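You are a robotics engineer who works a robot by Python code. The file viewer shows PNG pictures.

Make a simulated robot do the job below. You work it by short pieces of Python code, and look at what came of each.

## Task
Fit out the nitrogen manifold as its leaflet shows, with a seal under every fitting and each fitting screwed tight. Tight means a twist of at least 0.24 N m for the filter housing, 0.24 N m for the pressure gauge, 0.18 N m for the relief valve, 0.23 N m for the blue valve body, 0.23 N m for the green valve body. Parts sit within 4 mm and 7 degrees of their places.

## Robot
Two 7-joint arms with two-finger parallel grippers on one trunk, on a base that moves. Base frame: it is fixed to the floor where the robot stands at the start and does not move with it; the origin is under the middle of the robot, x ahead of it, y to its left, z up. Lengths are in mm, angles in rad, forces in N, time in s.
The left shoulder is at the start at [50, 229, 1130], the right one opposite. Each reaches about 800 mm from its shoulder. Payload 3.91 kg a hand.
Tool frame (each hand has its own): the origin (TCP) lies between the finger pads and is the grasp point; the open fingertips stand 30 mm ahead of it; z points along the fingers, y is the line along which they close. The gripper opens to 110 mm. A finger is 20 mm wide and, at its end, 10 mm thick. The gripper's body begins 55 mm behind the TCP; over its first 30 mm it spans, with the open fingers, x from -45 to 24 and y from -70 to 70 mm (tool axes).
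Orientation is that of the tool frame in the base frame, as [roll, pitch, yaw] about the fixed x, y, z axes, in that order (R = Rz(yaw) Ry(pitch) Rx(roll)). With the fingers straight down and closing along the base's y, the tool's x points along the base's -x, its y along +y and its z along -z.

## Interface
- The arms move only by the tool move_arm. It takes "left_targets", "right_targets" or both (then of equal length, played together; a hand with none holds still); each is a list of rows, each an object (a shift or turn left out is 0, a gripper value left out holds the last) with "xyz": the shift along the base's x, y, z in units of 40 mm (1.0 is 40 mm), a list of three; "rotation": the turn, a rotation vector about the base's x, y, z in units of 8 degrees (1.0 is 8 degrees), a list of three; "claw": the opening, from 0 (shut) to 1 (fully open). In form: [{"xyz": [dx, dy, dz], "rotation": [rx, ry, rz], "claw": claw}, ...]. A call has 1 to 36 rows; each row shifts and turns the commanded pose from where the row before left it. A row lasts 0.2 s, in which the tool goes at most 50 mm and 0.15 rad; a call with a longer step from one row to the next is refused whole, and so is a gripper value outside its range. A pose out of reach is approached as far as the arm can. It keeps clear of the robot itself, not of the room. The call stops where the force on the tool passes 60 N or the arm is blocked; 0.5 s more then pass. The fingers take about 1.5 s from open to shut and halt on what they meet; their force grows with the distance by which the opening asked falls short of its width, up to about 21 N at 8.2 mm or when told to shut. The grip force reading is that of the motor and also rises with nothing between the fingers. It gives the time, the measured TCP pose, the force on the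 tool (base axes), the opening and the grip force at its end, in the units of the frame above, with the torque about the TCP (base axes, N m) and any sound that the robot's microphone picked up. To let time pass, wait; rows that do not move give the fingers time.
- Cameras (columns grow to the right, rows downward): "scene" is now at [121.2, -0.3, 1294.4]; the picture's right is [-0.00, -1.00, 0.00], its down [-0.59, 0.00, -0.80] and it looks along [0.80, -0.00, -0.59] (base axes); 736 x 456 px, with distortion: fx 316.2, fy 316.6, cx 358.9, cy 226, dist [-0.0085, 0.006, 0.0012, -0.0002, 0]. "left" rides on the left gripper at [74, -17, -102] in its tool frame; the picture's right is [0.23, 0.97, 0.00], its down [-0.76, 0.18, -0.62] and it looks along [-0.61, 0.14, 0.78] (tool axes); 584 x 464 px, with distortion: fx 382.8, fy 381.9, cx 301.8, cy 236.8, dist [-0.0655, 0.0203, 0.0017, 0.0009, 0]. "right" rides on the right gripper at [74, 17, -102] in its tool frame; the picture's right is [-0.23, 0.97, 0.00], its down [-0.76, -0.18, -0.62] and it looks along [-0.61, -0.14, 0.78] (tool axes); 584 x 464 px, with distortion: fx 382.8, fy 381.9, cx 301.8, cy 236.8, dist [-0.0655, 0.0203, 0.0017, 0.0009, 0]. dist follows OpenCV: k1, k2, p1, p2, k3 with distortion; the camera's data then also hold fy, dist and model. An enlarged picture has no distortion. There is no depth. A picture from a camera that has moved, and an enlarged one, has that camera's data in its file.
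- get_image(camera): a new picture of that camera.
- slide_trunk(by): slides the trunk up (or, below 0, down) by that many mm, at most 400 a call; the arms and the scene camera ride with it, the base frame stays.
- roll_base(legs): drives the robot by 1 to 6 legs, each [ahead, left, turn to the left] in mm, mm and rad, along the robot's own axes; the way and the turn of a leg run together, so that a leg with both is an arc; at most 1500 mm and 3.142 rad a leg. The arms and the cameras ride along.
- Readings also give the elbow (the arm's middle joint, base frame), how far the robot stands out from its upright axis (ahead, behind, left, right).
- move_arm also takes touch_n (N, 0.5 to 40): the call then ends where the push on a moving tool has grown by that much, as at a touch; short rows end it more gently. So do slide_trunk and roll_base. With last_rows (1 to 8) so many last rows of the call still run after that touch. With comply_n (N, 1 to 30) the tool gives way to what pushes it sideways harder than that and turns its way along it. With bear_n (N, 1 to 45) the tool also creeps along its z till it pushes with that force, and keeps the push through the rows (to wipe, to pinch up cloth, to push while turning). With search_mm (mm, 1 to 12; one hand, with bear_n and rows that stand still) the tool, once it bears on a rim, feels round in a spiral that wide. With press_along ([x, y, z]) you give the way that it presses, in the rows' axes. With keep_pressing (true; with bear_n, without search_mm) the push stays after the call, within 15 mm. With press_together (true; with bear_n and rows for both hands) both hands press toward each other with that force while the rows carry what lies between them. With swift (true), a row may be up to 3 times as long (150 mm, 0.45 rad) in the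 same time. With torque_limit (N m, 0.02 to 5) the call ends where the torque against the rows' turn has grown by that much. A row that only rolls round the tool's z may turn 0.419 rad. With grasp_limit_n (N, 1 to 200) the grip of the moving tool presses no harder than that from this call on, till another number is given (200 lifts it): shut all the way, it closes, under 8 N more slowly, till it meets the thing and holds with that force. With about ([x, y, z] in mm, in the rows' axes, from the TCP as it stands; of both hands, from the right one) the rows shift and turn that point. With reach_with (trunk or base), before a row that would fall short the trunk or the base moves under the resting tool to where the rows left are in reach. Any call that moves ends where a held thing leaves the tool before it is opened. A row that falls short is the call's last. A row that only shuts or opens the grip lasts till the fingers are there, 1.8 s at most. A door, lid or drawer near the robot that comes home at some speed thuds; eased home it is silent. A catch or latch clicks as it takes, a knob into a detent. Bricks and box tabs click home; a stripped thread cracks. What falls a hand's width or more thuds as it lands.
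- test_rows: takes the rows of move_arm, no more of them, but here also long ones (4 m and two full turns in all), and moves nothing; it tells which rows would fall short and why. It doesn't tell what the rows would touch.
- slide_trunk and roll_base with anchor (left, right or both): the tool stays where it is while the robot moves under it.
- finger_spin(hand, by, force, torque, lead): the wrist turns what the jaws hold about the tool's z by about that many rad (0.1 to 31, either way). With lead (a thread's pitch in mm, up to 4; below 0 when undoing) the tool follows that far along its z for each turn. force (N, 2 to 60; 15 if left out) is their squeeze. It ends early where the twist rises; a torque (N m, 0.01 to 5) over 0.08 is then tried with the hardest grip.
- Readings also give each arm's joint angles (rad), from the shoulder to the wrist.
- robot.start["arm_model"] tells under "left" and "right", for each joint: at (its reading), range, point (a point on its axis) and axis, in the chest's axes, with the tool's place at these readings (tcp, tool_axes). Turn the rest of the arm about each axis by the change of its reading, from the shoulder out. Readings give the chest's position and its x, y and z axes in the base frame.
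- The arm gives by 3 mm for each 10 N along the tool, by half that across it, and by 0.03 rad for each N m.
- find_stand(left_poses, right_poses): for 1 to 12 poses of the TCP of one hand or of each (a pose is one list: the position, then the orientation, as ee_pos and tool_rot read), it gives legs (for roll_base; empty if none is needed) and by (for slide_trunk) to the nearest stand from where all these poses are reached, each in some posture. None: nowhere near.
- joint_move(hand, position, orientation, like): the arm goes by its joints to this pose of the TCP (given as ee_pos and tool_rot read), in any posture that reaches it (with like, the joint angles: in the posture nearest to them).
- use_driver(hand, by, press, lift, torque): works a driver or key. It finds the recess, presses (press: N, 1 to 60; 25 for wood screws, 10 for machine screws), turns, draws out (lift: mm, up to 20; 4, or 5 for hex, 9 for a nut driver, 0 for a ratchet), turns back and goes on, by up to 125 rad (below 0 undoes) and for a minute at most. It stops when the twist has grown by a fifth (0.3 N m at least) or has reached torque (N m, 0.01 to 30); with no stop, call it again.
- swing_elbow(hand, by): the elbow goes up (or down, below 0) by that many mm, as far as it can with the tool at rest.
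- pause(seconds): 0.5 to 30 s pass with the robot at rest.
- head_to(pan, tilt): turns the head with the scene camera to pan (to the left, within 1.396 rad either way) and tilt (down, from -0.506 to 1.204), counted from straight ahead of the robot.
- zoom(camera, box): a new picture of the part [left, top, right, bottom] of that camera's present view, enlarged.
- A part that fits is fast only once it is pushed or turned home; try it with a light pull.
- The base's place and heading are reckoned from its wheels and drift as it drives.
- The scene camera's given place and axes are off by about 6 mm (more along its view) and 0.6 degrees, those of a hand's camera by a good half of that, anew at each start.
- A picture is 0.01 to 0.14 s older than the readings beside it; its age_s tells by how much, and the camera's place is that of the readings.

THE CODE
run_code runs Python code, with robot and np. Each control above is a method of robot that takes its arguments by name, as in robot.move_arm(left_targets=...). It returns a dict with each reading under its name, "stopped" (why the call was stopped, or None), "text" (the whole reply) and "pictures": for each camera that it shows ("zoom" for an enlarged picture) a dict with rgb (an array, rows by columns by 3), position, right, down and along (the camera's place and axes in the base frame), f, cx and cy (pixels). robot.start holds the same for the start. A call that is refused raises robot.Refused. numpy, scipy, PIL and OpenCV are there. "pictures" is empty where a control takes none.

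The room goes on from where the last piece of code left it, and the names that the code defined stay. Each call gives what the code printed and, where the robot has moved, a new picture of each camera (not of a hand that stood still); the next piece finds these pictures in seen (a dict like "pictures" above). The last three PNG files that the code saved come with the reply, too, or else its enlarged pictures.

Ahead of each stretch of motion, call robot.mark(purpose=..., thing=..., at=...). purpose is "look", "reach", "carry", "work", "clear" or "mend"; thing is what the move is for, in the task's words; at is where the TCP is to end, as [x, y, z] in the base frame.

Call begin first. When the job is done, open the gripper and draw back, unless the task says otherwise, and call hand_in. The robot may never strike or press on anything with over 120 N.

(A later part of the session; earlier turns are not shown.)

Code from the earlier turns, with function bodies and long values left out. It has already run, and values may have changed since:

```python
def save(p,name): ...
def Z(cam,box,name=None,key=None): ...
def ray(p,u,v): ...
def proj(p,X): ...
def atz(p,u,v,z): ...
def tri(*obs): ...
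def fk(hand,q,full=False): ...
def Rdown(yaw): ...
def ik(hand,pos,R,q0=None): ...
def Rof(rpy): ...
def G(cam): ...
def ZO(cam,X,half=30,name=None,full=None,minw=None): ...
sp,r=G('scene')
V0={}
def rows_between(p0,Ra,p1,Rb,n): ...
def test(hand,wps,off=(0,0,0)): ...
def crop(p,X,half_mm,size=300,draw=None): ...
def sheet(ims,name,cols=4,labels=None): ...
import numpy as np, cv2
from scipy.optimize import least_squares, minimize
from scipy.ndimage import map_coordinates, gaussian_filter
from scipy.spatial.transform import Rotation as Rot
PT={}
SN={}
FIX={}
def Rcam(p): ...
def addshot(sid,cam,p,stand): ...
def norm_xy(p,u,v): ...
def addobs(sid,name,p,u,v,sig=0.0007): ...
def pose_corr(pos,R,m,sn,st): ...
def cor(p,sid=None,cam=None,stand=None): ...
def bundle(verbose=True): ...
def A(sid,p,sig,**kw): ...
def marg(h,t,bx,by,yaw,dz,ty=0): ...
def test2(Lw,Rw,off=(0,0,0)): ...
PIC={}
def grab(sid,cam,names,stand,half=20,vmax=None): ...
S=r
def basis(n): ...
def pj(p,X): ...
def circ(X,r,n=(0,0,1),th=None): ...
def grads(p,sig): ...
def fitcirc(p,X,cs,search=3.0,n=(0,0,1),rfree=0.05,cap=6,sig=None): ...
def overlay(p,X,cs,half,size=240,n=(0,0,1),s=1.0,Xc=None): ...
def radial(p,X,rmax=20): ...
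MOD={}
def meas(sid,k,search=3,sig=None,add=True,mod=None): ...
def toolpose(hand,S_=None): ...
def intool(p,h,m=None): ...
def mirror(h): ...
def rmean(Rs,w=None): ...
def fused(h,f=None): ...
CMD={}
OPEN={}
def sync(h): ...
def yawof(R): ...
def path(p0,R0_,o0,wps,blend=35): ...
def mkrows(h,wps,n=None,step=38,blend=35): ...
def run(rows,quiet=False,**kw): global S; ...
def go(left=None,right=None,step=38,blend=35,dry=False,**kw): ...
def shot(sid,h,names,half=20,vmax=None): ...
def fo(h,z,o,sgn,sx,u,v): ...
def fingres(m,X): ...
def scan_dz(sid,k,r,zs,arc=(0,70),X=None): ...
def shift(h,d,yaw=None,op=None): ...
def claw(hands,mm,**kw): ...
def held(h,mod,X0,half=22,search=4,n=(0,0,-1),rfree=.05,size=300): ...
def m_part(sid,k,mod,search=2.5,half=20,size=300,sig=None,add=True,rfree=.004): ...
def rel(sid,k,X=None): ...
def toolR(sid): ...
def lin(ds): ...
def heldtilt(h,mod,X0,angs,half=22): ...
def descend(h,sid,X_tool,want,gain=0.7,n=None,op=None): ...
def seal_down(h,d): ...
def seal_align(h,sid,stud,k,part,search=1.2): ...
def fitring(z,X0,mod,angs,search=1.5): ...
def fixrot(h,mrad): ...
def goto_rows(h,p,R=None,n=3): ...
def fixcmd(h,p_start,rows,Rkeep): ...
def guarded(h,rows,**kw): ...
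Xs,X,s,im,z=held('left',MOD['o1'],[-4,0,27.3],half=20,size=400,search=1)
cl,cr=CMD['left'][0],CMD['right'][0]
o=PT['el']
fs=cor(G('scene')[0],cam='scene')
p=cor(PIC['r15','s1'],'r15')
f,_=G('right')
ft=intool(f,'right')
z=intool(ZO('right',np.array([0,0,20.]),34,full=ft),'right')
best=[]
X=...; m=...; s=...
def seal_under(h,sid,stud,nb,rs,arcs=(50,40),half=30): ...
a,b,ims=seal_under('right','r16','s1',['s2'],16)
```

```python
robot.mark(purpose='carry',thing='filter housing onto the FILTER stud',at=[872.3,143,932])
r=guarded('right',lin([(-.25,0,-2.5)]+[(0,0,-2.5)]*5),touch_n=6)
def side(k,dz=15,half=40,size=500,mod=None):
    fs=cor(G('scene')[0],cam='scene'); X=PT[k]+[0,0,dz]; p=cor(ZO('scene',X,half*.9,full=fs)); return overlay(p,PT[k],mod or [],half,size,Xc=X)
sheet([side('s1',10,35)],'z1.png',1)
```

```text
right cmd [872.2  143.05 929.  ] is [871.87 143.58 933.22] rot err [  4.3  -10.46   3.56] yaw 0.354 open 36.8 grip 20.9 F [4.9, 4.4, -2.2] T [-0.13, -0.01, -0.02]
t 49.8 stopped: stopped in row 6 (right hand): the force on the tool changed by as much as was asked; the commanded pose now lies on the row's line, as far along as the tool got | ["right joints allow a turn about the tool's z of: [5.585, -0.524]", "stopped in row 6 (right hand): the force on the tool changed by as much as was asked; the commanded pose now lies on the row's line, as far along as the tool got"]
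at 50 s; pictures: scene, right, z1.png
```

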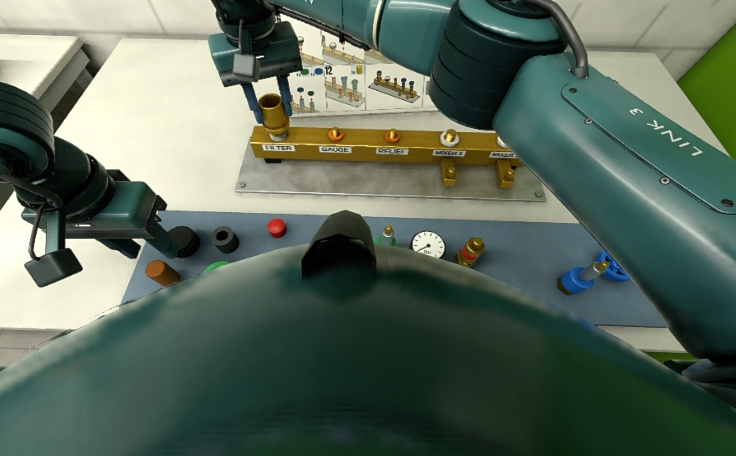

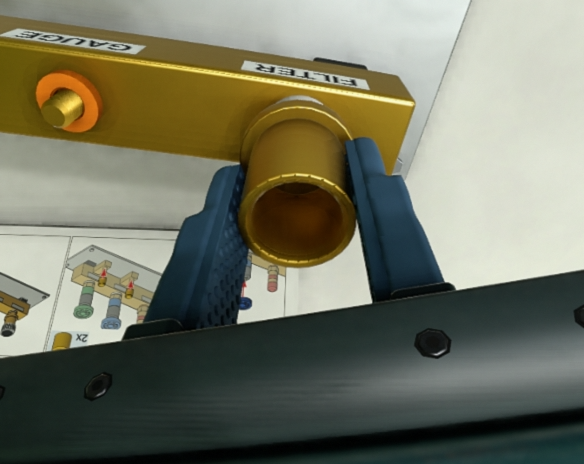

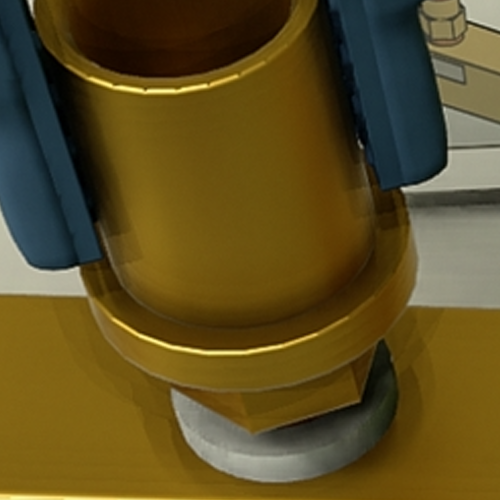

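```python
f=cor(PIC['s2','full'],'s2'); f0=cor(sp,'s0'); f0b=cor(V0['scene2','s1'],'s0b')
B=atz(f,283,116,805); o,d=ray(f0,299,88)
for t in np.arange(900,1150,25): X=o+d*t; print(X,round(np.linalg.norm(X-B)))
print(B,atz(f,483,106,805))
def roll_rows(ang,per=0.4):
    n=int(np.ceil(abs(ang)/per)); return [{'rotation':[0,0,-ang/n/np.radians(8)]} for _ in range(n)]
print(robot.test_rows(right_targets=roll_rows(4.4))['text'],CMD['right'][0])
```

```text
[ 985.09  144.2  1098.77] 294
[1009.13  148.22 1093.18] 290
[1033.16  152.23 1087.59] 287
[1057.2   156.25 1082.01] 287
[1081.23  160.26 1076.42] 289
[1105.27  164.28 1070.84] 293
[1129.3   168.29 1065.25] 299
[1153.34  172.31 1059.66] 307
[1177.37  176.32 1054.08] 316
[1201.41  180.34 1048.49] 328
[982.74 160.53 805.  ] [1016.76 -266.99  805.  ]
every row is in reach [872.2  143.05 933.22]
at 50 s; pictures: scene
```

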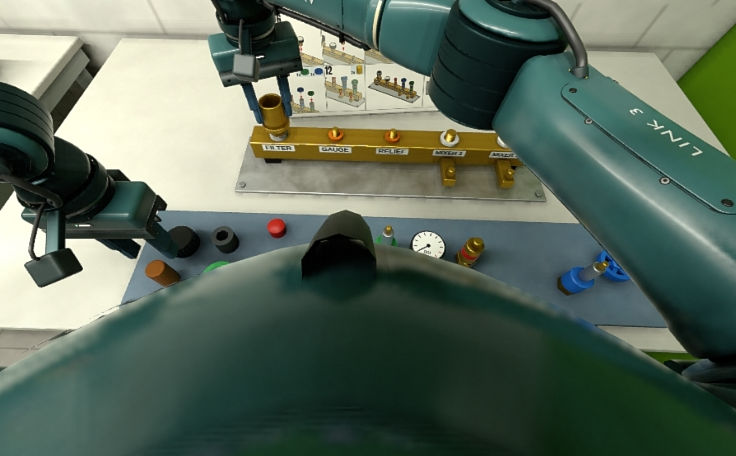

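```python
robot.mark(purpose='work',thing='filter housing',at=[873,143.7,932])
p0,Ra=CMD['right']
rows=[{'xyz':[.7/40,.6/40,0]}]+roll_rows(.25)+roll_rows(4.0)
r=run({'right':rows},bear_n=5,torque_limit=0.25)
print(r['text'])
sheet([side('s1',10,35)],'z1.png',1)
```

```text
right cmd [872.9  143.65 933.22] is [873.32 143.69 932.08] rot err [3.22 3.7  6.78] yaw 2.39 open 36.8 grip 21.1 F [3.8, 2.5, 2.2] T [-0.1, 0.05, 0.02]
t 52.9 stopped: None | ["right joints allow a turn about the tool's z of: [1.222, -4.712]"]
t: 52.9
left_ee_pos: [641.1, 284.8, 898.8]
left_tool_rot: [-3.138, 0.0, -3.141]
left_wrist_force: [-0.2, 0.4, -0.6]
left_torque: [0.0, 0.01, 0.02]
left_opening: 42.1
left_gripper_force: 0.1
left_joint angles: [1.443, 1.389, -1.63, 2.461, -1.73, 1.47, -2.054]
left_elbow: [485.4, 542.5, 1120.0]
right_ee_pos: [874.3, 142.7, 932.5]
right_tool_rot: [3.141, 0.005, -0.751]
right_wrist_force: [3.8, 2.5, 2.2]
right_torque: [-0.1, 0.05, 0.02]
right_opening: 36.8
right_gripper_force: 21.1
right_joint angles: [1.485, -0.347, -1.412, 0.648, -1.765, 1.618, 1.73]
right_elbow: [690.3, -96.3, 1111.7]
right joints allow a turn about the tool's z of: [1.222, -4.712]
trunk travel left (down, up): [-352.0, 151.0]
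robot x, y, heading: [356.8, 10.1, -0.004]
stands out: [581.0, 295.0, 591.0, 295.0]
chest position: [356.0, 12.1, 1132.5]
chest axes: [[1.0, -0.0057, -0.0002], [0.0057, 1.0, -0.0002], [0.0002, 0.0002, 1.0]]
head pan, tilt: [-0.002, 1.051]
at 53 s; pictures: scene, right, z1.png
```

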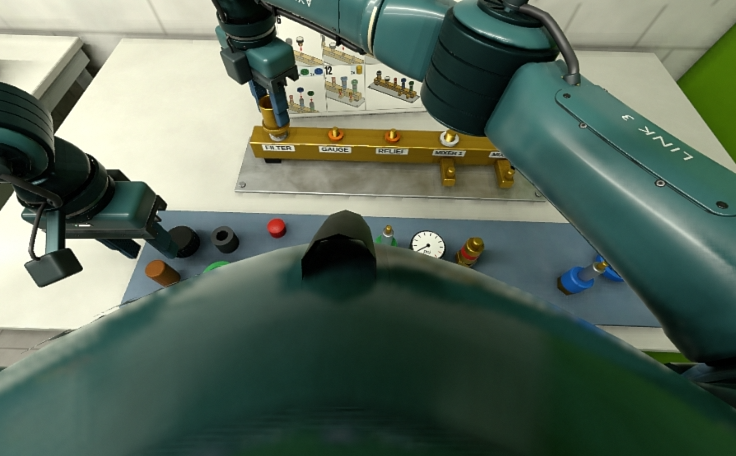

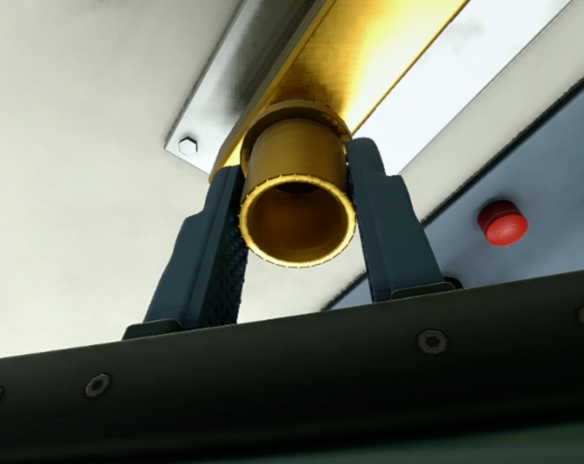

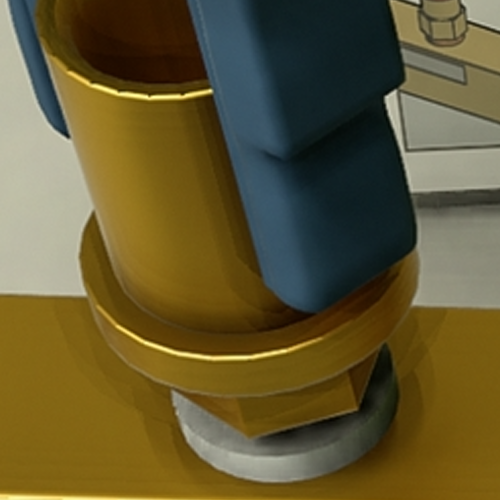

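```python
def spin(h,by,force,torque,lead):
    global S
    r=robot.finger_spin(hand=h,by=by,force=force,torque=torque,lead=lead); S=r; sync(h); OPEN[h]=r[h+'_opening']
    std=('left_','right_','trunk','robot x','stands','chest','head')
    print([l for l in r['text'].split('\n') if not l.startswith(std)]); print(h,CMD[h][0],'yaw',yawof(CMD[h][1]),'tilt',CMD[h][1][:,2]*1000,'open',r[h+'_opening'],'F',r[h+'_wrist_force'],'T',r[h+'_torque'],'q',r[h+'_joint angles'])
    return r
robot.mark(purpose='work',thing='filter housing',at=[873,143.7,929.6])
r=spin('right',18,18,0.32,1.5)
sheet([side('s1',10,35)],'z1.png',1)
```

```text
['t: 125.7', 'fingers rolled: 15.202', 'strokes: 8', 'stopped: the twist at the wrist rose to the torque asked for']
right [872.62 144.3  926.61] yaw -1.8220317789027316 tilt [  -2.74   -7.84 -999.97] open 56.4 F [0.1, -0.1, -0.3] T [0.02, 0.01, 0.02] q [1.555, -0.356, -1.62, 0.627, -1.548, 1.541, -0.342]
at 126 s; pictures: scene, right, z1.png
```

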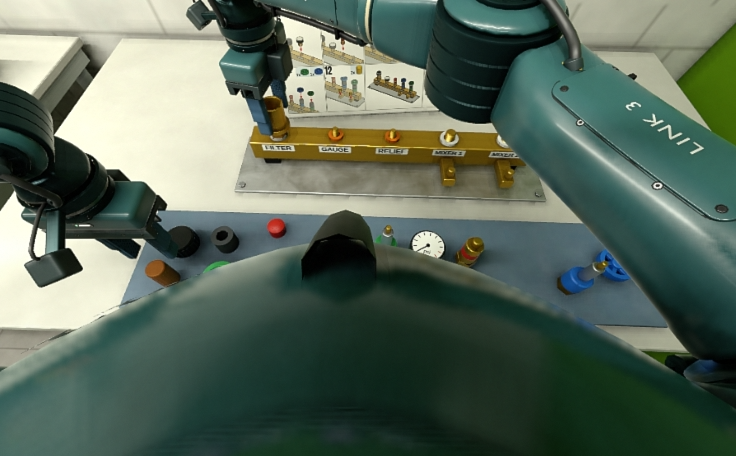

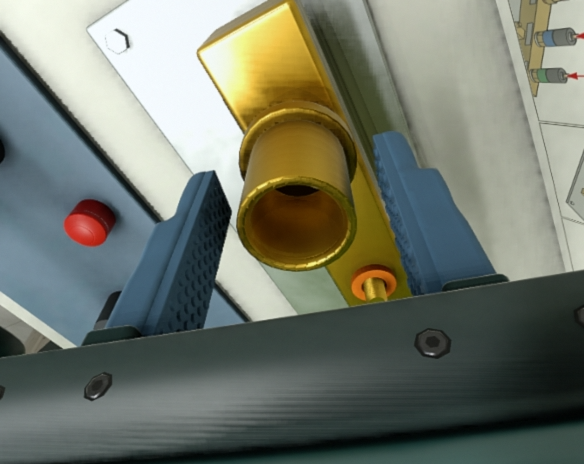

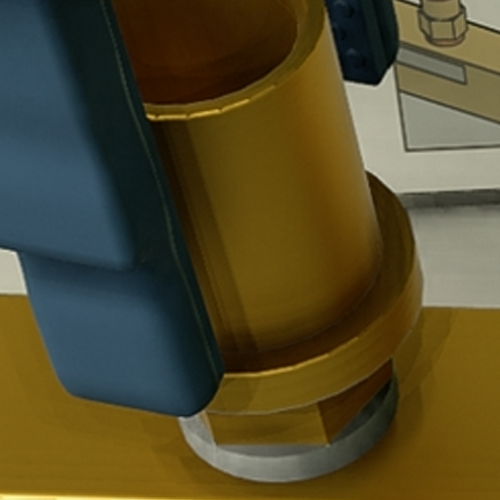

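```python
PT['H']=np.array([*PT['s1'][:2],927.]); MOD['H']=MOD['hous']=[(-1.0,18.75,'far'),(-1.0,15.2,'near')]
shot('r17','right',['H','s2'],half=28); ims=[m_part('r17','H',MOD['H'],search=2,size=400,half=26,rfree=.02),m_part('r17','s2',MOD['s2'],search=3,size=400,half=16)]
Xs,X,s,im,z=held('right',MOD['H'],[0,0,0],half=26,size=400,rfree=.02); print('rim in tool',Xs,X,s)
MOD['el']=[(-1.5,12.5,'far'),(0,10.8)]
shot('l17','left',['el','cap','sl1','gw','red'],half=20)
ims+=[m_part('l17','el',MOD['el'],search=3,size=400,half=20,rfree=.03),m_part('l17','cap',MOD['cap'],search=3,size=400,half=32,rfree=.03),m_part('l17','sl1',MOD['sl1'],search=3,size=400,half=24)]
for sid in ('s0b','l0','l1','s2'): m_part(sid,'el',MOD['el'],search=2,rfree=.03)
FIX['H']=(np.array([*PT['s1'][:2],927.]),np.array([.15,.15,5]))
bundle(False); print(PT['H'],PT['el'],PT['cap'],bundle.sd['el'])
p=cor(PIC['r3','hous'],'r3'); print('floor',scan_dz('r3','hous',15,np.arange(-55,-25,.1),arc=(180,60),X=PT['hous']))
ims.append(overlay(p,PT['hous'],[(-40,15),(-1,15.2)],28,400)); sheet(ims,'z1.png',3)
```

```text
Traceback (most recent call last):
  File "code59", line 2, in <module>
    shot('r17','right',['H','s2'],half=28); ims=[m_part('r17','H',MOD['H'],search=2,size=400,half=26,rfree=.02),m_part('r17','s2',MOD['s2'],search=3,size=400,half=16)]
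                                                                                                                ~~~~~~^^^^^^^^^^^^^^^^^^^^^^^^^^^^^^^^^^^^^^^^^^^^^^^^
  File "code32", line 2, in m_part
    p=cor(PIC[sid,k],sid); X,s,sc=fitcirc(p,PT[k],mod,search,rfree=rfree); d=(X-p['position'])@p['along']
          ~~~^^^^^^^
KeyError: ('r17', 's2')
at 126 s; pictures: 529_zoom.png
```

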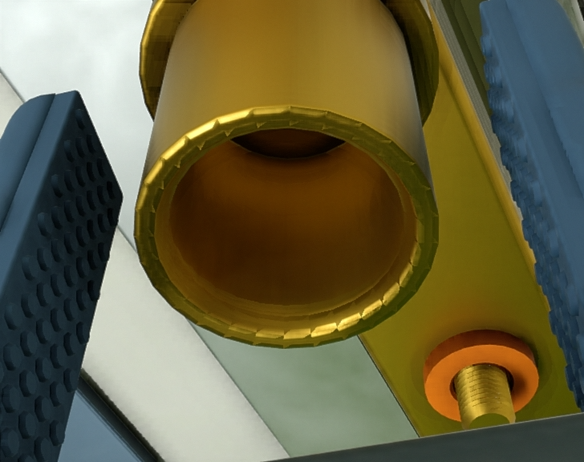

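```python
ims=[m_part('r17','H',MOD['H'],search=2,size=400,half=26,rfree=.02)]
Xs,X,s,im,z=held('right',MOD['H'],[0,0,0],half=26,size=400,rfree=.02); print('rim in tool',Xs,X,s)
MOD['el']=[(-1.5,12.5,'far'),(0,10.8)]
print(shot('l17','left',['el','cap','sl1','gw','red'],half=20))
ims+=[m_part('l17','el',MOD['el'],search=3,size=400,half=20,rfree=.03),m_part('l17','cap',MOD['cap'],search=3,size=400,half=32,rfree=.03),m_part('l17','sl1',MOD['sl1'],search=3,size=400,half=24)]
for sid in ('s0b','l0','l1','s2'): m_part(sid,'el',MOD['el'],search=2,rfree=.03)
FIX['H']=(np.array([*PT['s1'][:2],927.]),np.array([.15,.15,5]))
fs,_=G('scene'); addshot('s17','scene',fs,2); PIC['s17','H']=ZO('scene',PT['H']-[0,0,25],45,full=cor(fs,'s17'))
bundle(False); print(PT['H'],PT['el'],PT['cap'],bundle.sd['el'])
p=cor(PIC['r3','hous'],'r3'); print('floor',scan_dz('r3','hous',15,np.arange(-55,-25,.1),arc=(180,60),X=PT['hous']))
ims.append(overlay(p,PT['hous'],[(-40,15),(-1,15.2)],28,400)); ims.append(overlay(cor(PIC['s17','H'],'s17'),PT['H'],[(-1,18.75)],45,400,Xc=PT['H']-[0,0,25])); sheet(ims,'z1.png',3)
```

```text
rim in tool [-0.21 -0.13 -2.31] [-1.19 -0.39 -1.  ] 1.0140596898117893
['el', 'cap', 'sl1', 'gw']
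[873.15 143.88 929.  ] [622.74 287.92 856.97] [681.95 283.23 834.43] [0.33 0.29 0.61]
floor [(-39.7, 1.57)]
at 126 s; pictures: z1.png
```

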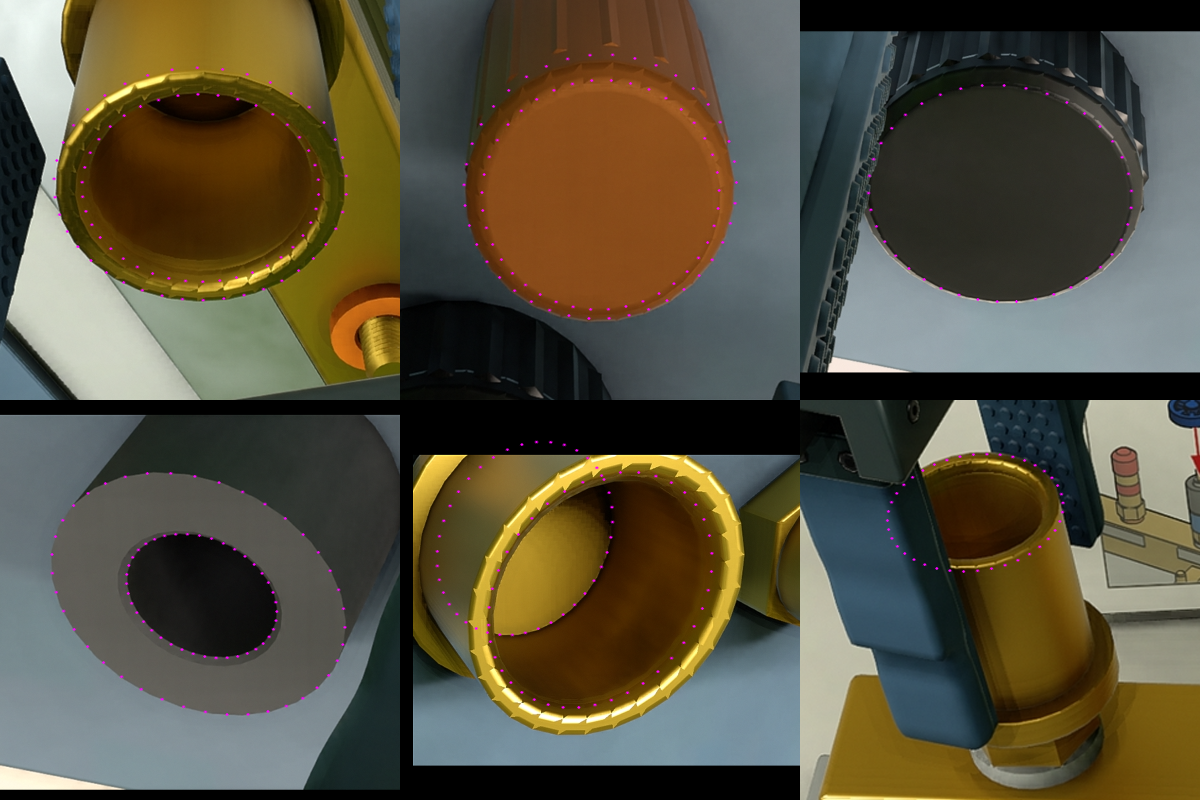

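```python
robot.mark(purpose='reach',thing='filter element',at=[622.7,288,879])
cr=CMD['right'][0]; g=PT['gauge']; e=PT['el']; y0=yawof(CMD['right'][1])
r=go(right=[(cr[0],cr[1],978,y0,57),(780,30,975,-0.6,60),(g[0],g[1],960,.55,64),(g[0],g[1],905,.55,64)],left=[(e[0]+2,e[1]+.3,888,0,42),(e[0],e[1]+.5,878.5,0,42)],blend=25)
print(shot('l18','left',['el']),shot('r18','right',['gauge','rel','y1','y2']))
ims=[m_part('l18','el',MOD['el'],search=3,size=400,half=20,rfree=.03),m_part('r18','gauge',MOD['gauge'],search=3,size=400,half=32)]; bundle(False)
print(rel('l18','el'),rel('r18','gauge'),PT['gauge']); sheet(ims,'z1.png',2)
```

```text
left cmd [622.74 288.42 878.5 ] is [622.94 287.34 880.14] rot err [-2.06 -0.27  2.49] yaw 0.002 open 42.1 grip 0.2 F [-0.5, -0.2, 0.6] T [-0.01, 0.01, -0.01]
right cmd [657.99 -97.05 905.  ] is [657.51 -99.15 905.99] rot err [4.92 3.24 4.72] yaw 0.555 open 63.6 grip 0.1 F [0.6, 0.2, -0.1] T [-0.01, 0.02, 0.0]
t 130.6 stopped: None | ["left joints allow a turn about the tool's z of: [0.873, -5.061]", "right joints allow a turn about the tool's z of: [5.061, -0.873]"]
['el'] ['gauge', 'rel']
[-0.12  0.82 23.  ] [-1.99  0.66 49.41] [658.14 -97.08 856.37]
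at 131 s; pictures: scene, right, left, z1.png
```

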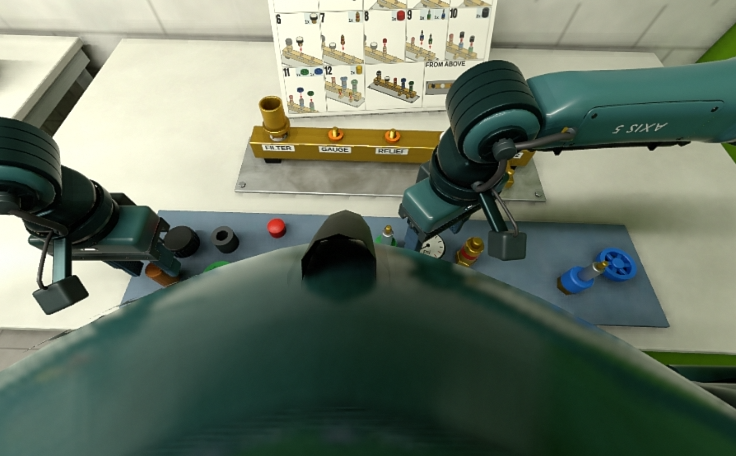

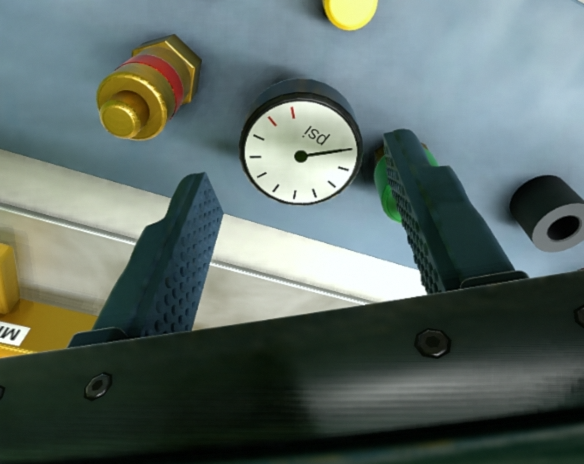

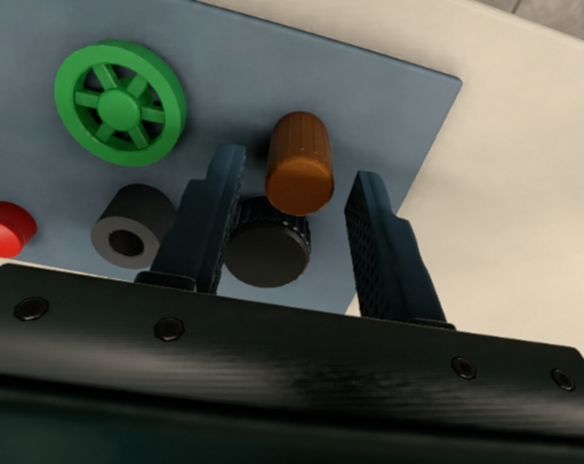

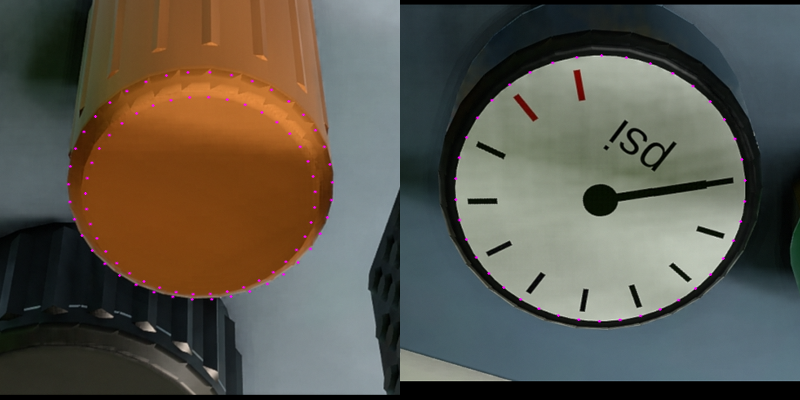

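```python
robot.mark(purpose='reach',thing='filter element',at=[622.7,288,877.5])
r=run({'left':[{'xyz':[0,.5/40,-2.3/40],'claw':34/110},{'claw':0}]},grasp_limit_n=15)
Xs,X,s,im,z=held('left',MOD['el'],[0,0,20.5],half=20,size=400,rfree=.02,search=2); print(Xs,X,s)
EL_TOP=fused('left')[0][2]-PT['el'][2]; print(EL_TOP)
robot.mark(purpose='carry',thing='filter element to the filter housing',at=[873,143.8,1004])
cl=CMD['left'][0]; H=PT['H']
r=go(left=[(cl[0]+4,cl[1],900,0),(cl[0]+22,cl[1]-4,935,0),(790,195,1020,0),(H[0],H[1],1025,0),(H[0],H[1],1005,0)],blend=25)
print(shot('l19','left',['H','s2'],half=28))
p=cor(PIC['l19','H'],'l19'); sheet([im,overlay(p,PT['H'],[(-1,18.75),(-1,15.2)],30,400),side('H',10,40,400)],'z1.png',3)
```

```text
left cmd [622.74 288.92 876.2 ] is [623.55 288.5  876.7 ] rot err [-3.24  1.93  0.3 ] yaw 0.0 open 25.9 grip 12.7 F [-0.1, -0.1, -0.3] T [0.03, 0.0, 0.02]
t 132.1 stopped: None | ["left joints allow a turn about the tool's z of: [0.873, -5.061]"]
[-1.7  -0.44 20.77] [-1.07 -0.56 19.77] 0.9917960436291523
19.71840389008787
left cmd [ 873.15  143.88 1005.  ] is [ 871.86  142.75 1005.06] rot err [-3.62  1.68  0.81] yaw 0.001 open 25.9 grip 12.4 F [-1.2, -0.1, -0.5] T [-0.01, -0.04, -0.02]
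t 135.1 stopped: None | ["left joints allow a turn about the tool's z of: [0.698, -5.236]"]
['H', 's2']
at 135 s; pictures: scene, left, z1.png
```

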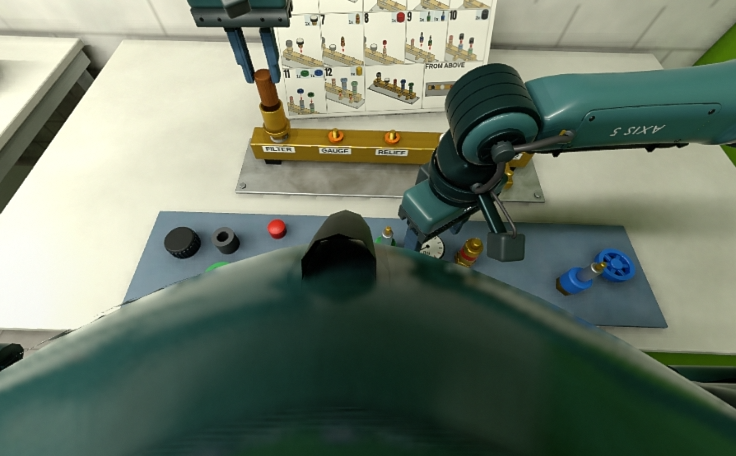

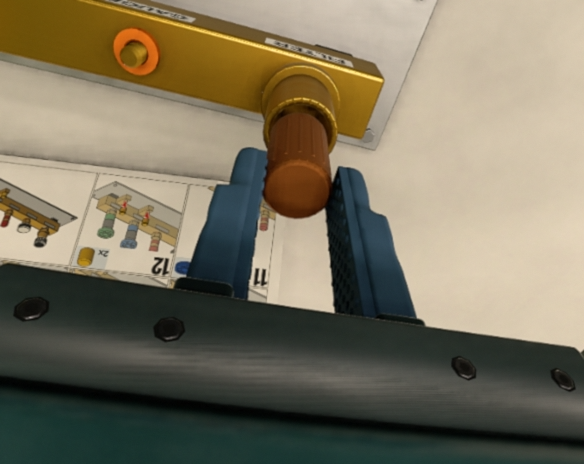

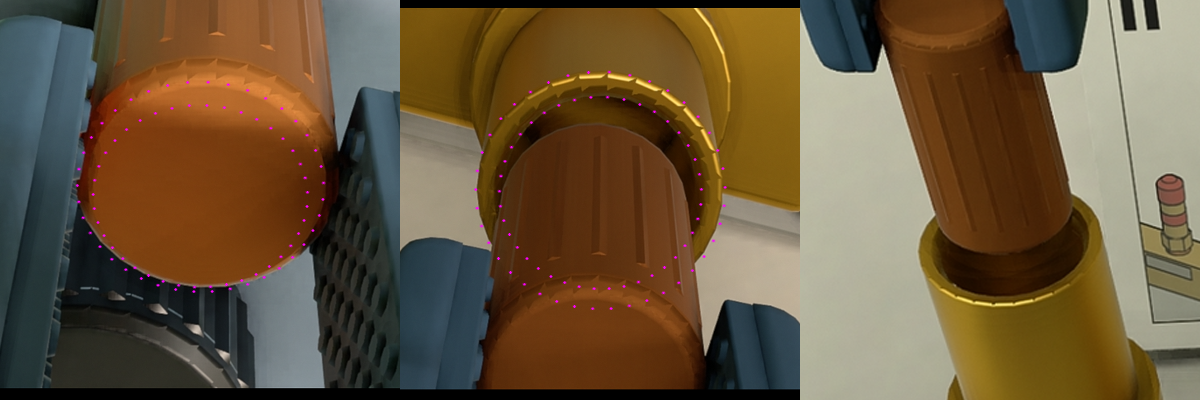

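```python
ims=[m_part('l19','s2',MOD['s2'],search=2,size=400,half=16),m_part('l19','H',[(-1,18.6,(90,25)),(-1,18.6,(-90,25)),(-1.0,15.2,(0,60))],search=1.5,size=400,half=26,add=False)]; bundle(False)
zt=intool(PIC['l19','H'],'left'); m=[(0,12.8,(0,80))]
X,s,sc=fitcirc(zt,[0,0,67.],m,2,n=(0,0,-1),rfree=.03); X=atz(zt,*pj(zt,X),67.); print(X,s)
ims.append(overlay(zt,X,m,24,400,n=(0,0,-1),s=s)); print(rel('l19','H'),SN['l19'][:3]); sheet(ims,'z1.png',3)
```

```text
[ 0.05  0.06 67.  ] 1.0500959235219174
[-1.13  1.34 76.14] [0.24 0.05 0.06]
at 135 s; pictures: z1.png
```

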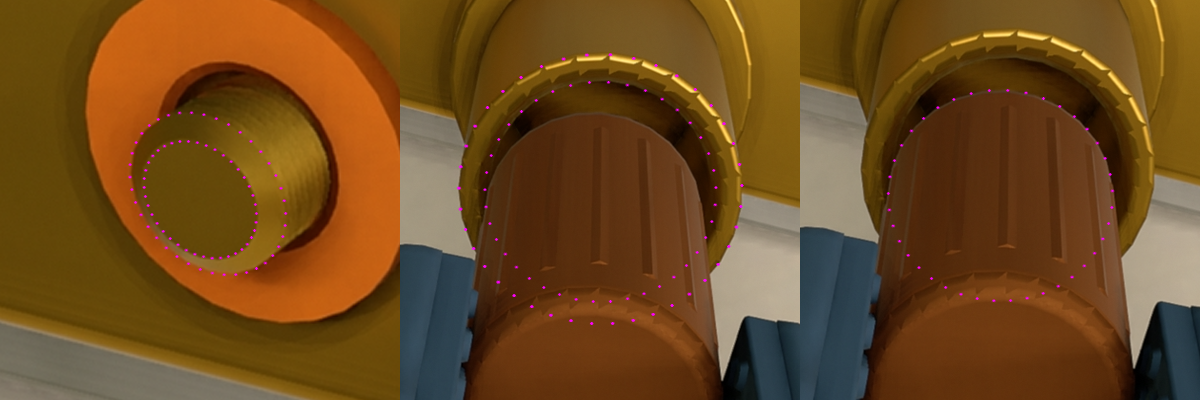

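```python
robot.mark(purpose='carry',thing='filter element into the filter housing',at=[873.2,144.2,960])
r=guarded('left',lin([(.2,.4,-2),(0,0,-3)]+[(0,0,-5)]*8),touch_n=6)
Xs,X,s,im,z=held('left',MOD['el'],[0,0,20.],half=26,size=400,rfree=.02,search=.7)
sheet([im,side('H',0,40,400)],'z1.png',2)
```

```text
left cmd [873.35 144.28 960.  ] is [873.55 144.76 961.45] rot err [-3.34  1.88  0.75] yaw 0.001 open 25.9 grip 13.0 F [0.8, 0.2, -0.8] T [0.0, 0.02, 0.0]
t 137.6 stopped: None | ["left joints allow a turn about the tool's z of: [0.698, -5.061]"]
at 138 s; pictures: scene, left, z1.png
```

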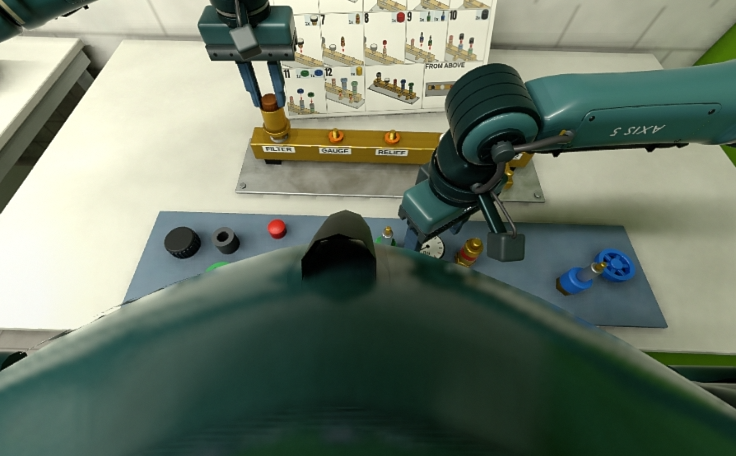

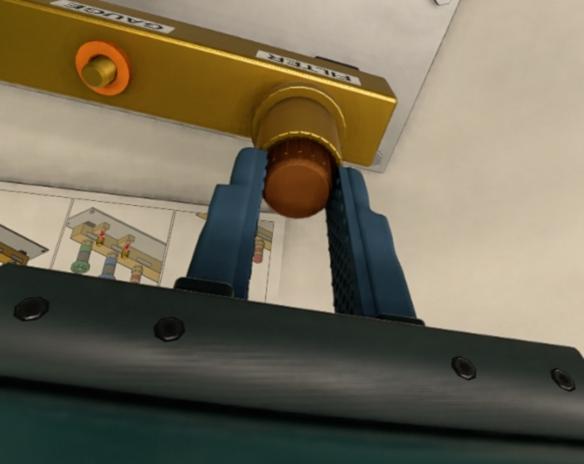

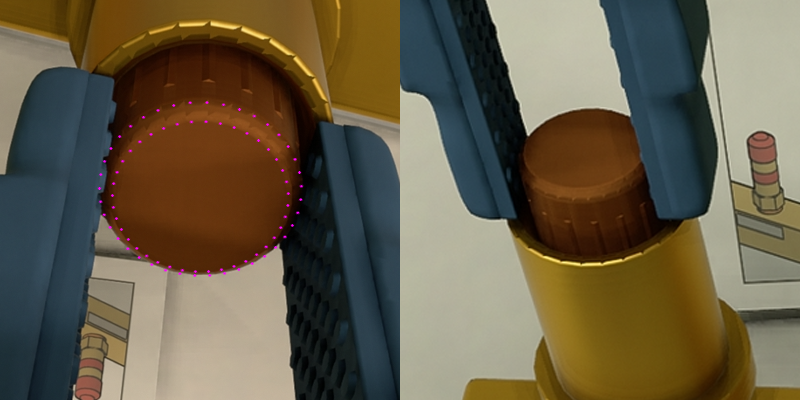

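```python
robot.mark(purpose='clear',thing='filter element',at=[873.3,144.3,960])
r=claw(['left'],38,quiet=True)
MOD['el']=[(-1.5,13.3,'far'),(-1.5,13.3,(0,60))]
f,_=G('left'); ft=intool(f,'left'); z=intool(ZO('left',np.array([0,0,24.]),26,full=ft),'left'); im1=overlay(z,[0,0,23.],MOD['el'],26,400,n=(0,0,-1))
robot.mark(purpose='reach',thing='black filter cap',at=[682,283,875])
cl=CMD['left'][0]; c=PT['cap']
r=go(left=[(cl[0],cl[1],990,0,38),(740,255,960,0.25,58),(c[0],c[1],920,.35,60),(c[0],c[1],876,.35,60)],blend=25)
print(shot('l20','left',['cap','sl1']))
ims=[im1,m_part('l20','cap',MOD['cap'],search=2.5,size=400,half=32,rfree=.03)]; bundle(False); print(rel('l20','cap'),PT['cap'])
ims.append(side('H',0,30,400,[(8.7-1.5,13.3),(-1,18.75)])); sheet(ims,'z1.png',3)
```

```text
left cmd [682.01 283.22 876.  ] is [681.68 284.41 877.13] rot err [-6.12 -1.88  1.21] yaw 0.351 open 60.1 grip 0.1 F [-0.2, -0.1, 1.3] T [0.01, 0.01, -0.01]
t 141.0 stopped: None | ["left joints allow a turn about the tool's z of: [1.222, -4.712]"]
['cap', 'sl1']
[-0.26 -0.79 42.53] [682.05 283.26 834.45]
at 141 s; pictures: scene, left, z1.png
```

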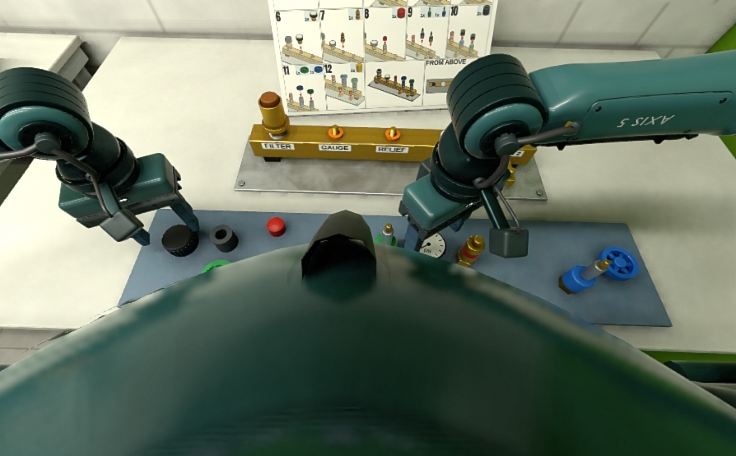

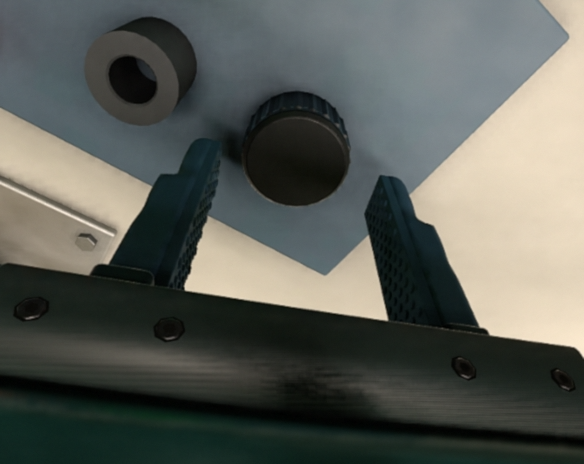

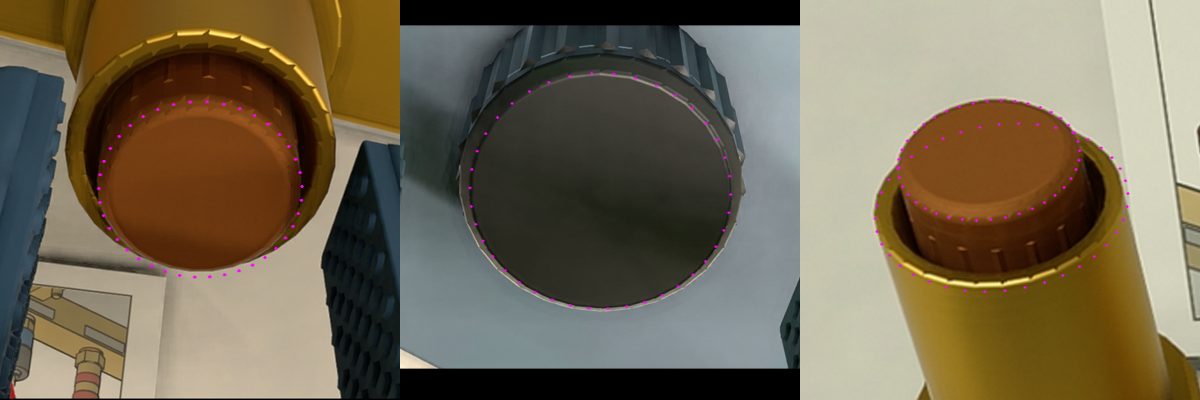

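```python
robot.mark(purpose='reach',thing='black filter cap',at=[682,283,846])
c=PT['cap']
r=run({'left':goto_rows('left',[c[0],c[1]-.2,845.5],Rdown(.35),3)+[{'claw':0}]},grasp_limit_n=200)
Xs,X,s,im,z=held('left',MOD['cap'],[0,0,11.5],half=32,size=400,rfree=.02,search=2); print(Xs,X,s)
CAPZ=fused('left')[0][2]-808.2; print('cap bottom in tool',CAPZ)
robot.mark(purpose='carry',thing='black filter cap to the filter housing',at=[873,144,980])
cl=CMD['left'][0]; H=PT['H']
r=go(left=[(cl[0]+2,cl[1],905,.35),(800,195,1000,.35),(H[0],H[1]+.3,1003,.35),(H[0],H[1]+.3,980,.35)],blend=25)
print(shot('l21','left',['H','s1','s2'],half=32))
p=cor(PIC['l21','H'],'l21'); sheet([im,overlay(p,PT['H'],[(-36.5,19),(-36.5,23.5)],40,400),side('H',10,40,400)],'z1.png',3)
```

```text
left cmd [682.05 283.06 845.5 ] is [683.74 284.08 846.83] rot err [-6.23 -1.93  0.4 ] yaw 0.35 open 45.3 grip 20.8 F [0.4, -0.3, 0.2] T [0.03, -0.04, -0.01]
t 142.9 stopped: None | ["left joints allow a turn about the tool's z of: [1.222, -4.712]"]
[ 0.76 -0.19 13.03] [ 1.14 -0.27 12.44] 0.9948098036062707
cap bottom in tool 38.63310338973292
left cmd [873.15 144.18 980.  ] is [796.38 200.98 991.63] rot err [-7.59  1.98  1.11] yaw 0.351 open 11.8 grip 0.0 F [0.0, 0.8, 0.4] T [0.01, 0.02, 0.0]
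t 145.0 stopped: stopped in row 9 (left hand): the held thing left the tool; the commanded pose is now the measured one | ["left joints allow a turn about the tool's z of: [1.222, -4.712]", 'heard: thud', 'stopped in row 9 (left hand): the held thing left the tool; the commanded pose is now the measured one']
['H', 's1']
at 145 s; pictures: scene, left, z1.png
```

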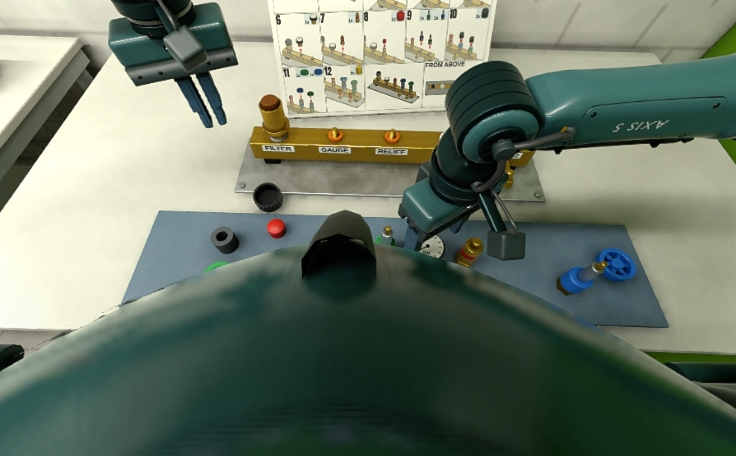

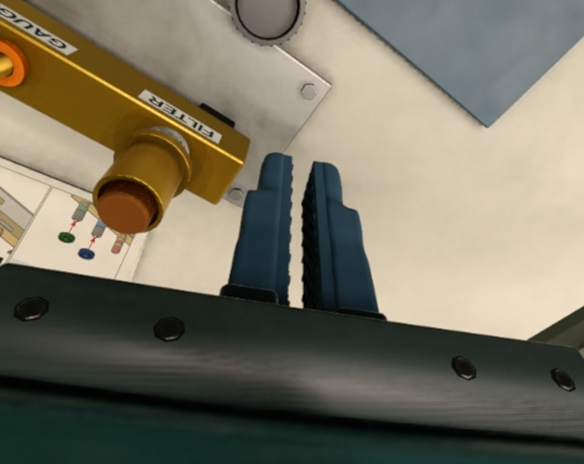

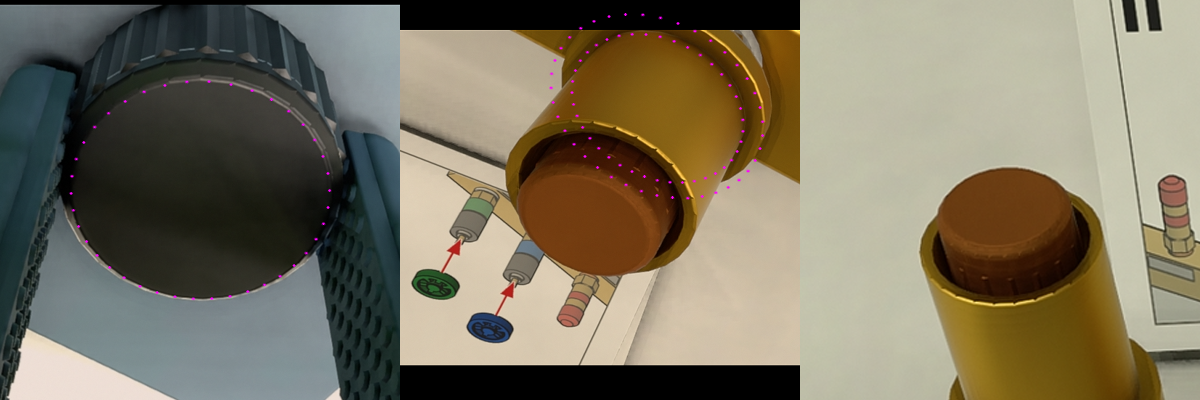

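```python
fs,_=G('scene'); addshot('s22','scene',fs,2); fsc=cor(fs,'s22')
X=atz(fsc,267,195,832); print(X)
zs=ZO('scene',X-[0,0,10],40,full=fsc); PIC['s22','capd']=zs
zl=robot.zoom(camera='left',box=[205,0,335,100])['pictures']['zoom']; zl['cam']='left'; PIC['l21','capd']=zl
save(crop(cor(zs,'s22'),X-[0,0,10],45,700),'z1.png'); save(zl,'z2.png')
print(S['text'])
```

```text
[764.83 157.36 832.  ]
t: 145.0
left_ee_pos: [796.9, 200.8, 992.1]
left_tool_rot: [-3.134, -0.004, -2.791]
left_wrist_force: [0.0, 0.8, 0.4]
left_torque: [0.01, 0.02, 0.0]
left_opening: 11.8
left_gripper_force: 0.0
left_joint angles: [1.632, 0.826, -1.492, 1.878, -1.489, 1.67, -1.728]
left_elbow: [634.7, 454.9, 1148.1]
right_ee_pos: [657.5, -98.4, 904.7]
right_tool_rot: [3.137, 0.001, -2.588]
right_wrist_force: [0.4, -1.0, -0.1]
right_torque: [-0.01, 0.01, -0.04]
right_opening: 63.6
right_gripper_force: 0.0
right_joint angles: [1.491, 0.686, -1.642, 2.316, -1.698, 1.518, -2.068]
right_elbow: [656.2, -401.9, 1111.5]
left joints allow a turn about the tool's z of: [1.222, -4.712]
trunk travel left (down, up): [-354.0, 149.0]
robot x, y, heading: [356.8, 10.2, -0.004]
stands out: [486.0, 295.0, 505.0, 470.0]
chest position: [357.2, 10.9, 1133.0]
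chest axes: [[1.0, -0.0056, -0.0003], [0.0056, 1.0, 0.0004], [0.0003, -0.0004, 1.0]]
head pan, tilt: [-0.002, 1.051]
heard: thud
stopped in row 9 (left hand): the held thing left the tool; the commanded pose is now the measured one
at 145 s; pictures: z1.png, z2.png
```

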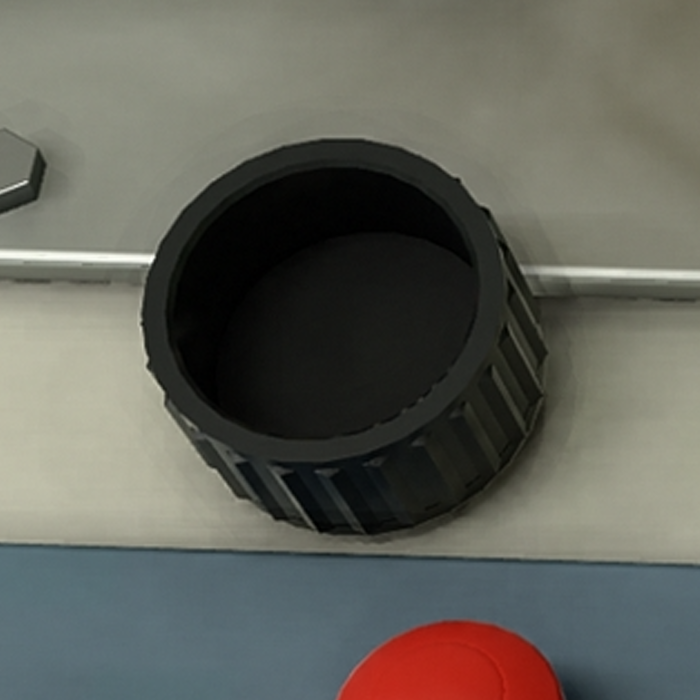

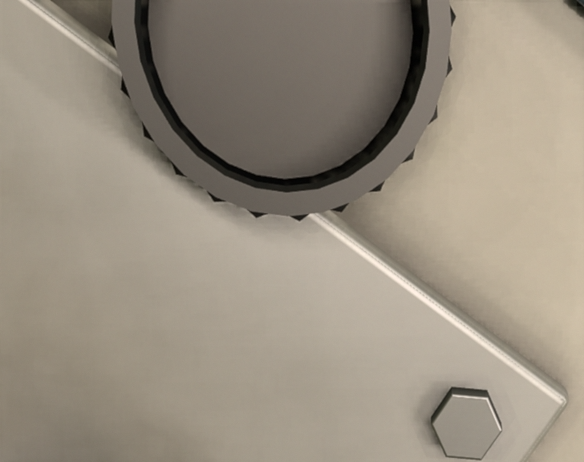

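```python
ps,pl=cor(zs,'s22'),cor(zl,'l21')
print('plate edge',atz(ps,*pj(ps,[0,0,0]) ,0) if 0 else '', tri((pl,565,402),(fsc,235,191)))
def fitmulti(ps_,X0,mods,n0=(0,0,1),free_tilt=True,sig=1.5):
    Gs=[grads(p,sig) for p in ps_]; th=np.linspace(0,2*np.pi,120,endpoint=False)
    def sc(x):
        n=np.array(n0,float)+([x[3]/20,x[4]/20,0] if free_tilt else 0); tot=0
        for p,(gx,gy) in zip(ps_,Gs):
            for dz,rr in mods:
                C=circ(X0+x[:3]+dz*basis(n)[2],rr,n,th); uv=pj(p,C); t=np.roll(uv,-1,0)-np.roll(uv,1,0); t/=np.linalg.norm(t,axis=1,keepdims=True); co=[uv[:,1],uv[:,0]]
                g=np.sqrt(sum((map_coordinates(gx[...,k],co,order=1)*t[:,1]-map_coordinates(gy[...,k],co,order=1)*t[:,0])**2 for k in range(3)))*sig
                tot+=np.mean(np.log1p(g/4))
        return -tot
    rng=np.random.default_rng(0); best=None
    for i in range(25):
        x0=rng.normal(0,1.2,5); r=minimize(sc,x0,method='Nelder-Mead',options=dict(xatol=.02,fatol=1e-4,initial_simplex=np.vstack([x0,x0+np.eye(5)])))
        if best is None or r.fun<best.fun: best=r
    x=best.x; return X0+x[:3],basis(np.array(n0,float)+([x[3]/20,x[4]/20,0] if free_tilt else 0))[2],best.fun
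X0=tri((pl,282,44),(crop(ps,X-[0,0,10],45,700),325,303))[0]; print(X0)
Xc,nc,f_=fitmulti([ps,pl],X0,[(0,23),(0,19.8)],sig=2.5); print(Xc,nc,f_)
sheet([overlay(p,Xc,[(0,23),(0,19.8),(-24,23)],36,500,n=nc) for p in (ps,pl)],'z1.png',2)
def Rx(a): return Rot.from_euler('x',a).as_matrix()
RL=Rx(-np.pi/2)@Rdown(0); RR=Rx(np.pi/2)@Rdown(-np.pi/2)
for hp in [(730,40,1030),(760,60,1050)]:
    hp=np.array(hp,float)
    rows=go(left=[(765,157,900,0,60),(765,157,837,0),(765,157,960,0),(*(hp+[0,18,0]),RL)],right=[(658,-97,960,.55),(*(hp+[0,-110,0]),RR),(*(hp+[0,-15,0]),RR)],dry=True)
```

```text
plate edge  (array([792.57, 225.67, 805.03]), [0.28, 0.28])
[770.55 160.59 824.48]
[768.35 159.56 828.4 ] [-0.13 -0.    0.99] -6.256684789669385
TEST 24 every row is in reach
TEST 24 every row is in reach
at 145 s; pictures: scene, z1.png
```

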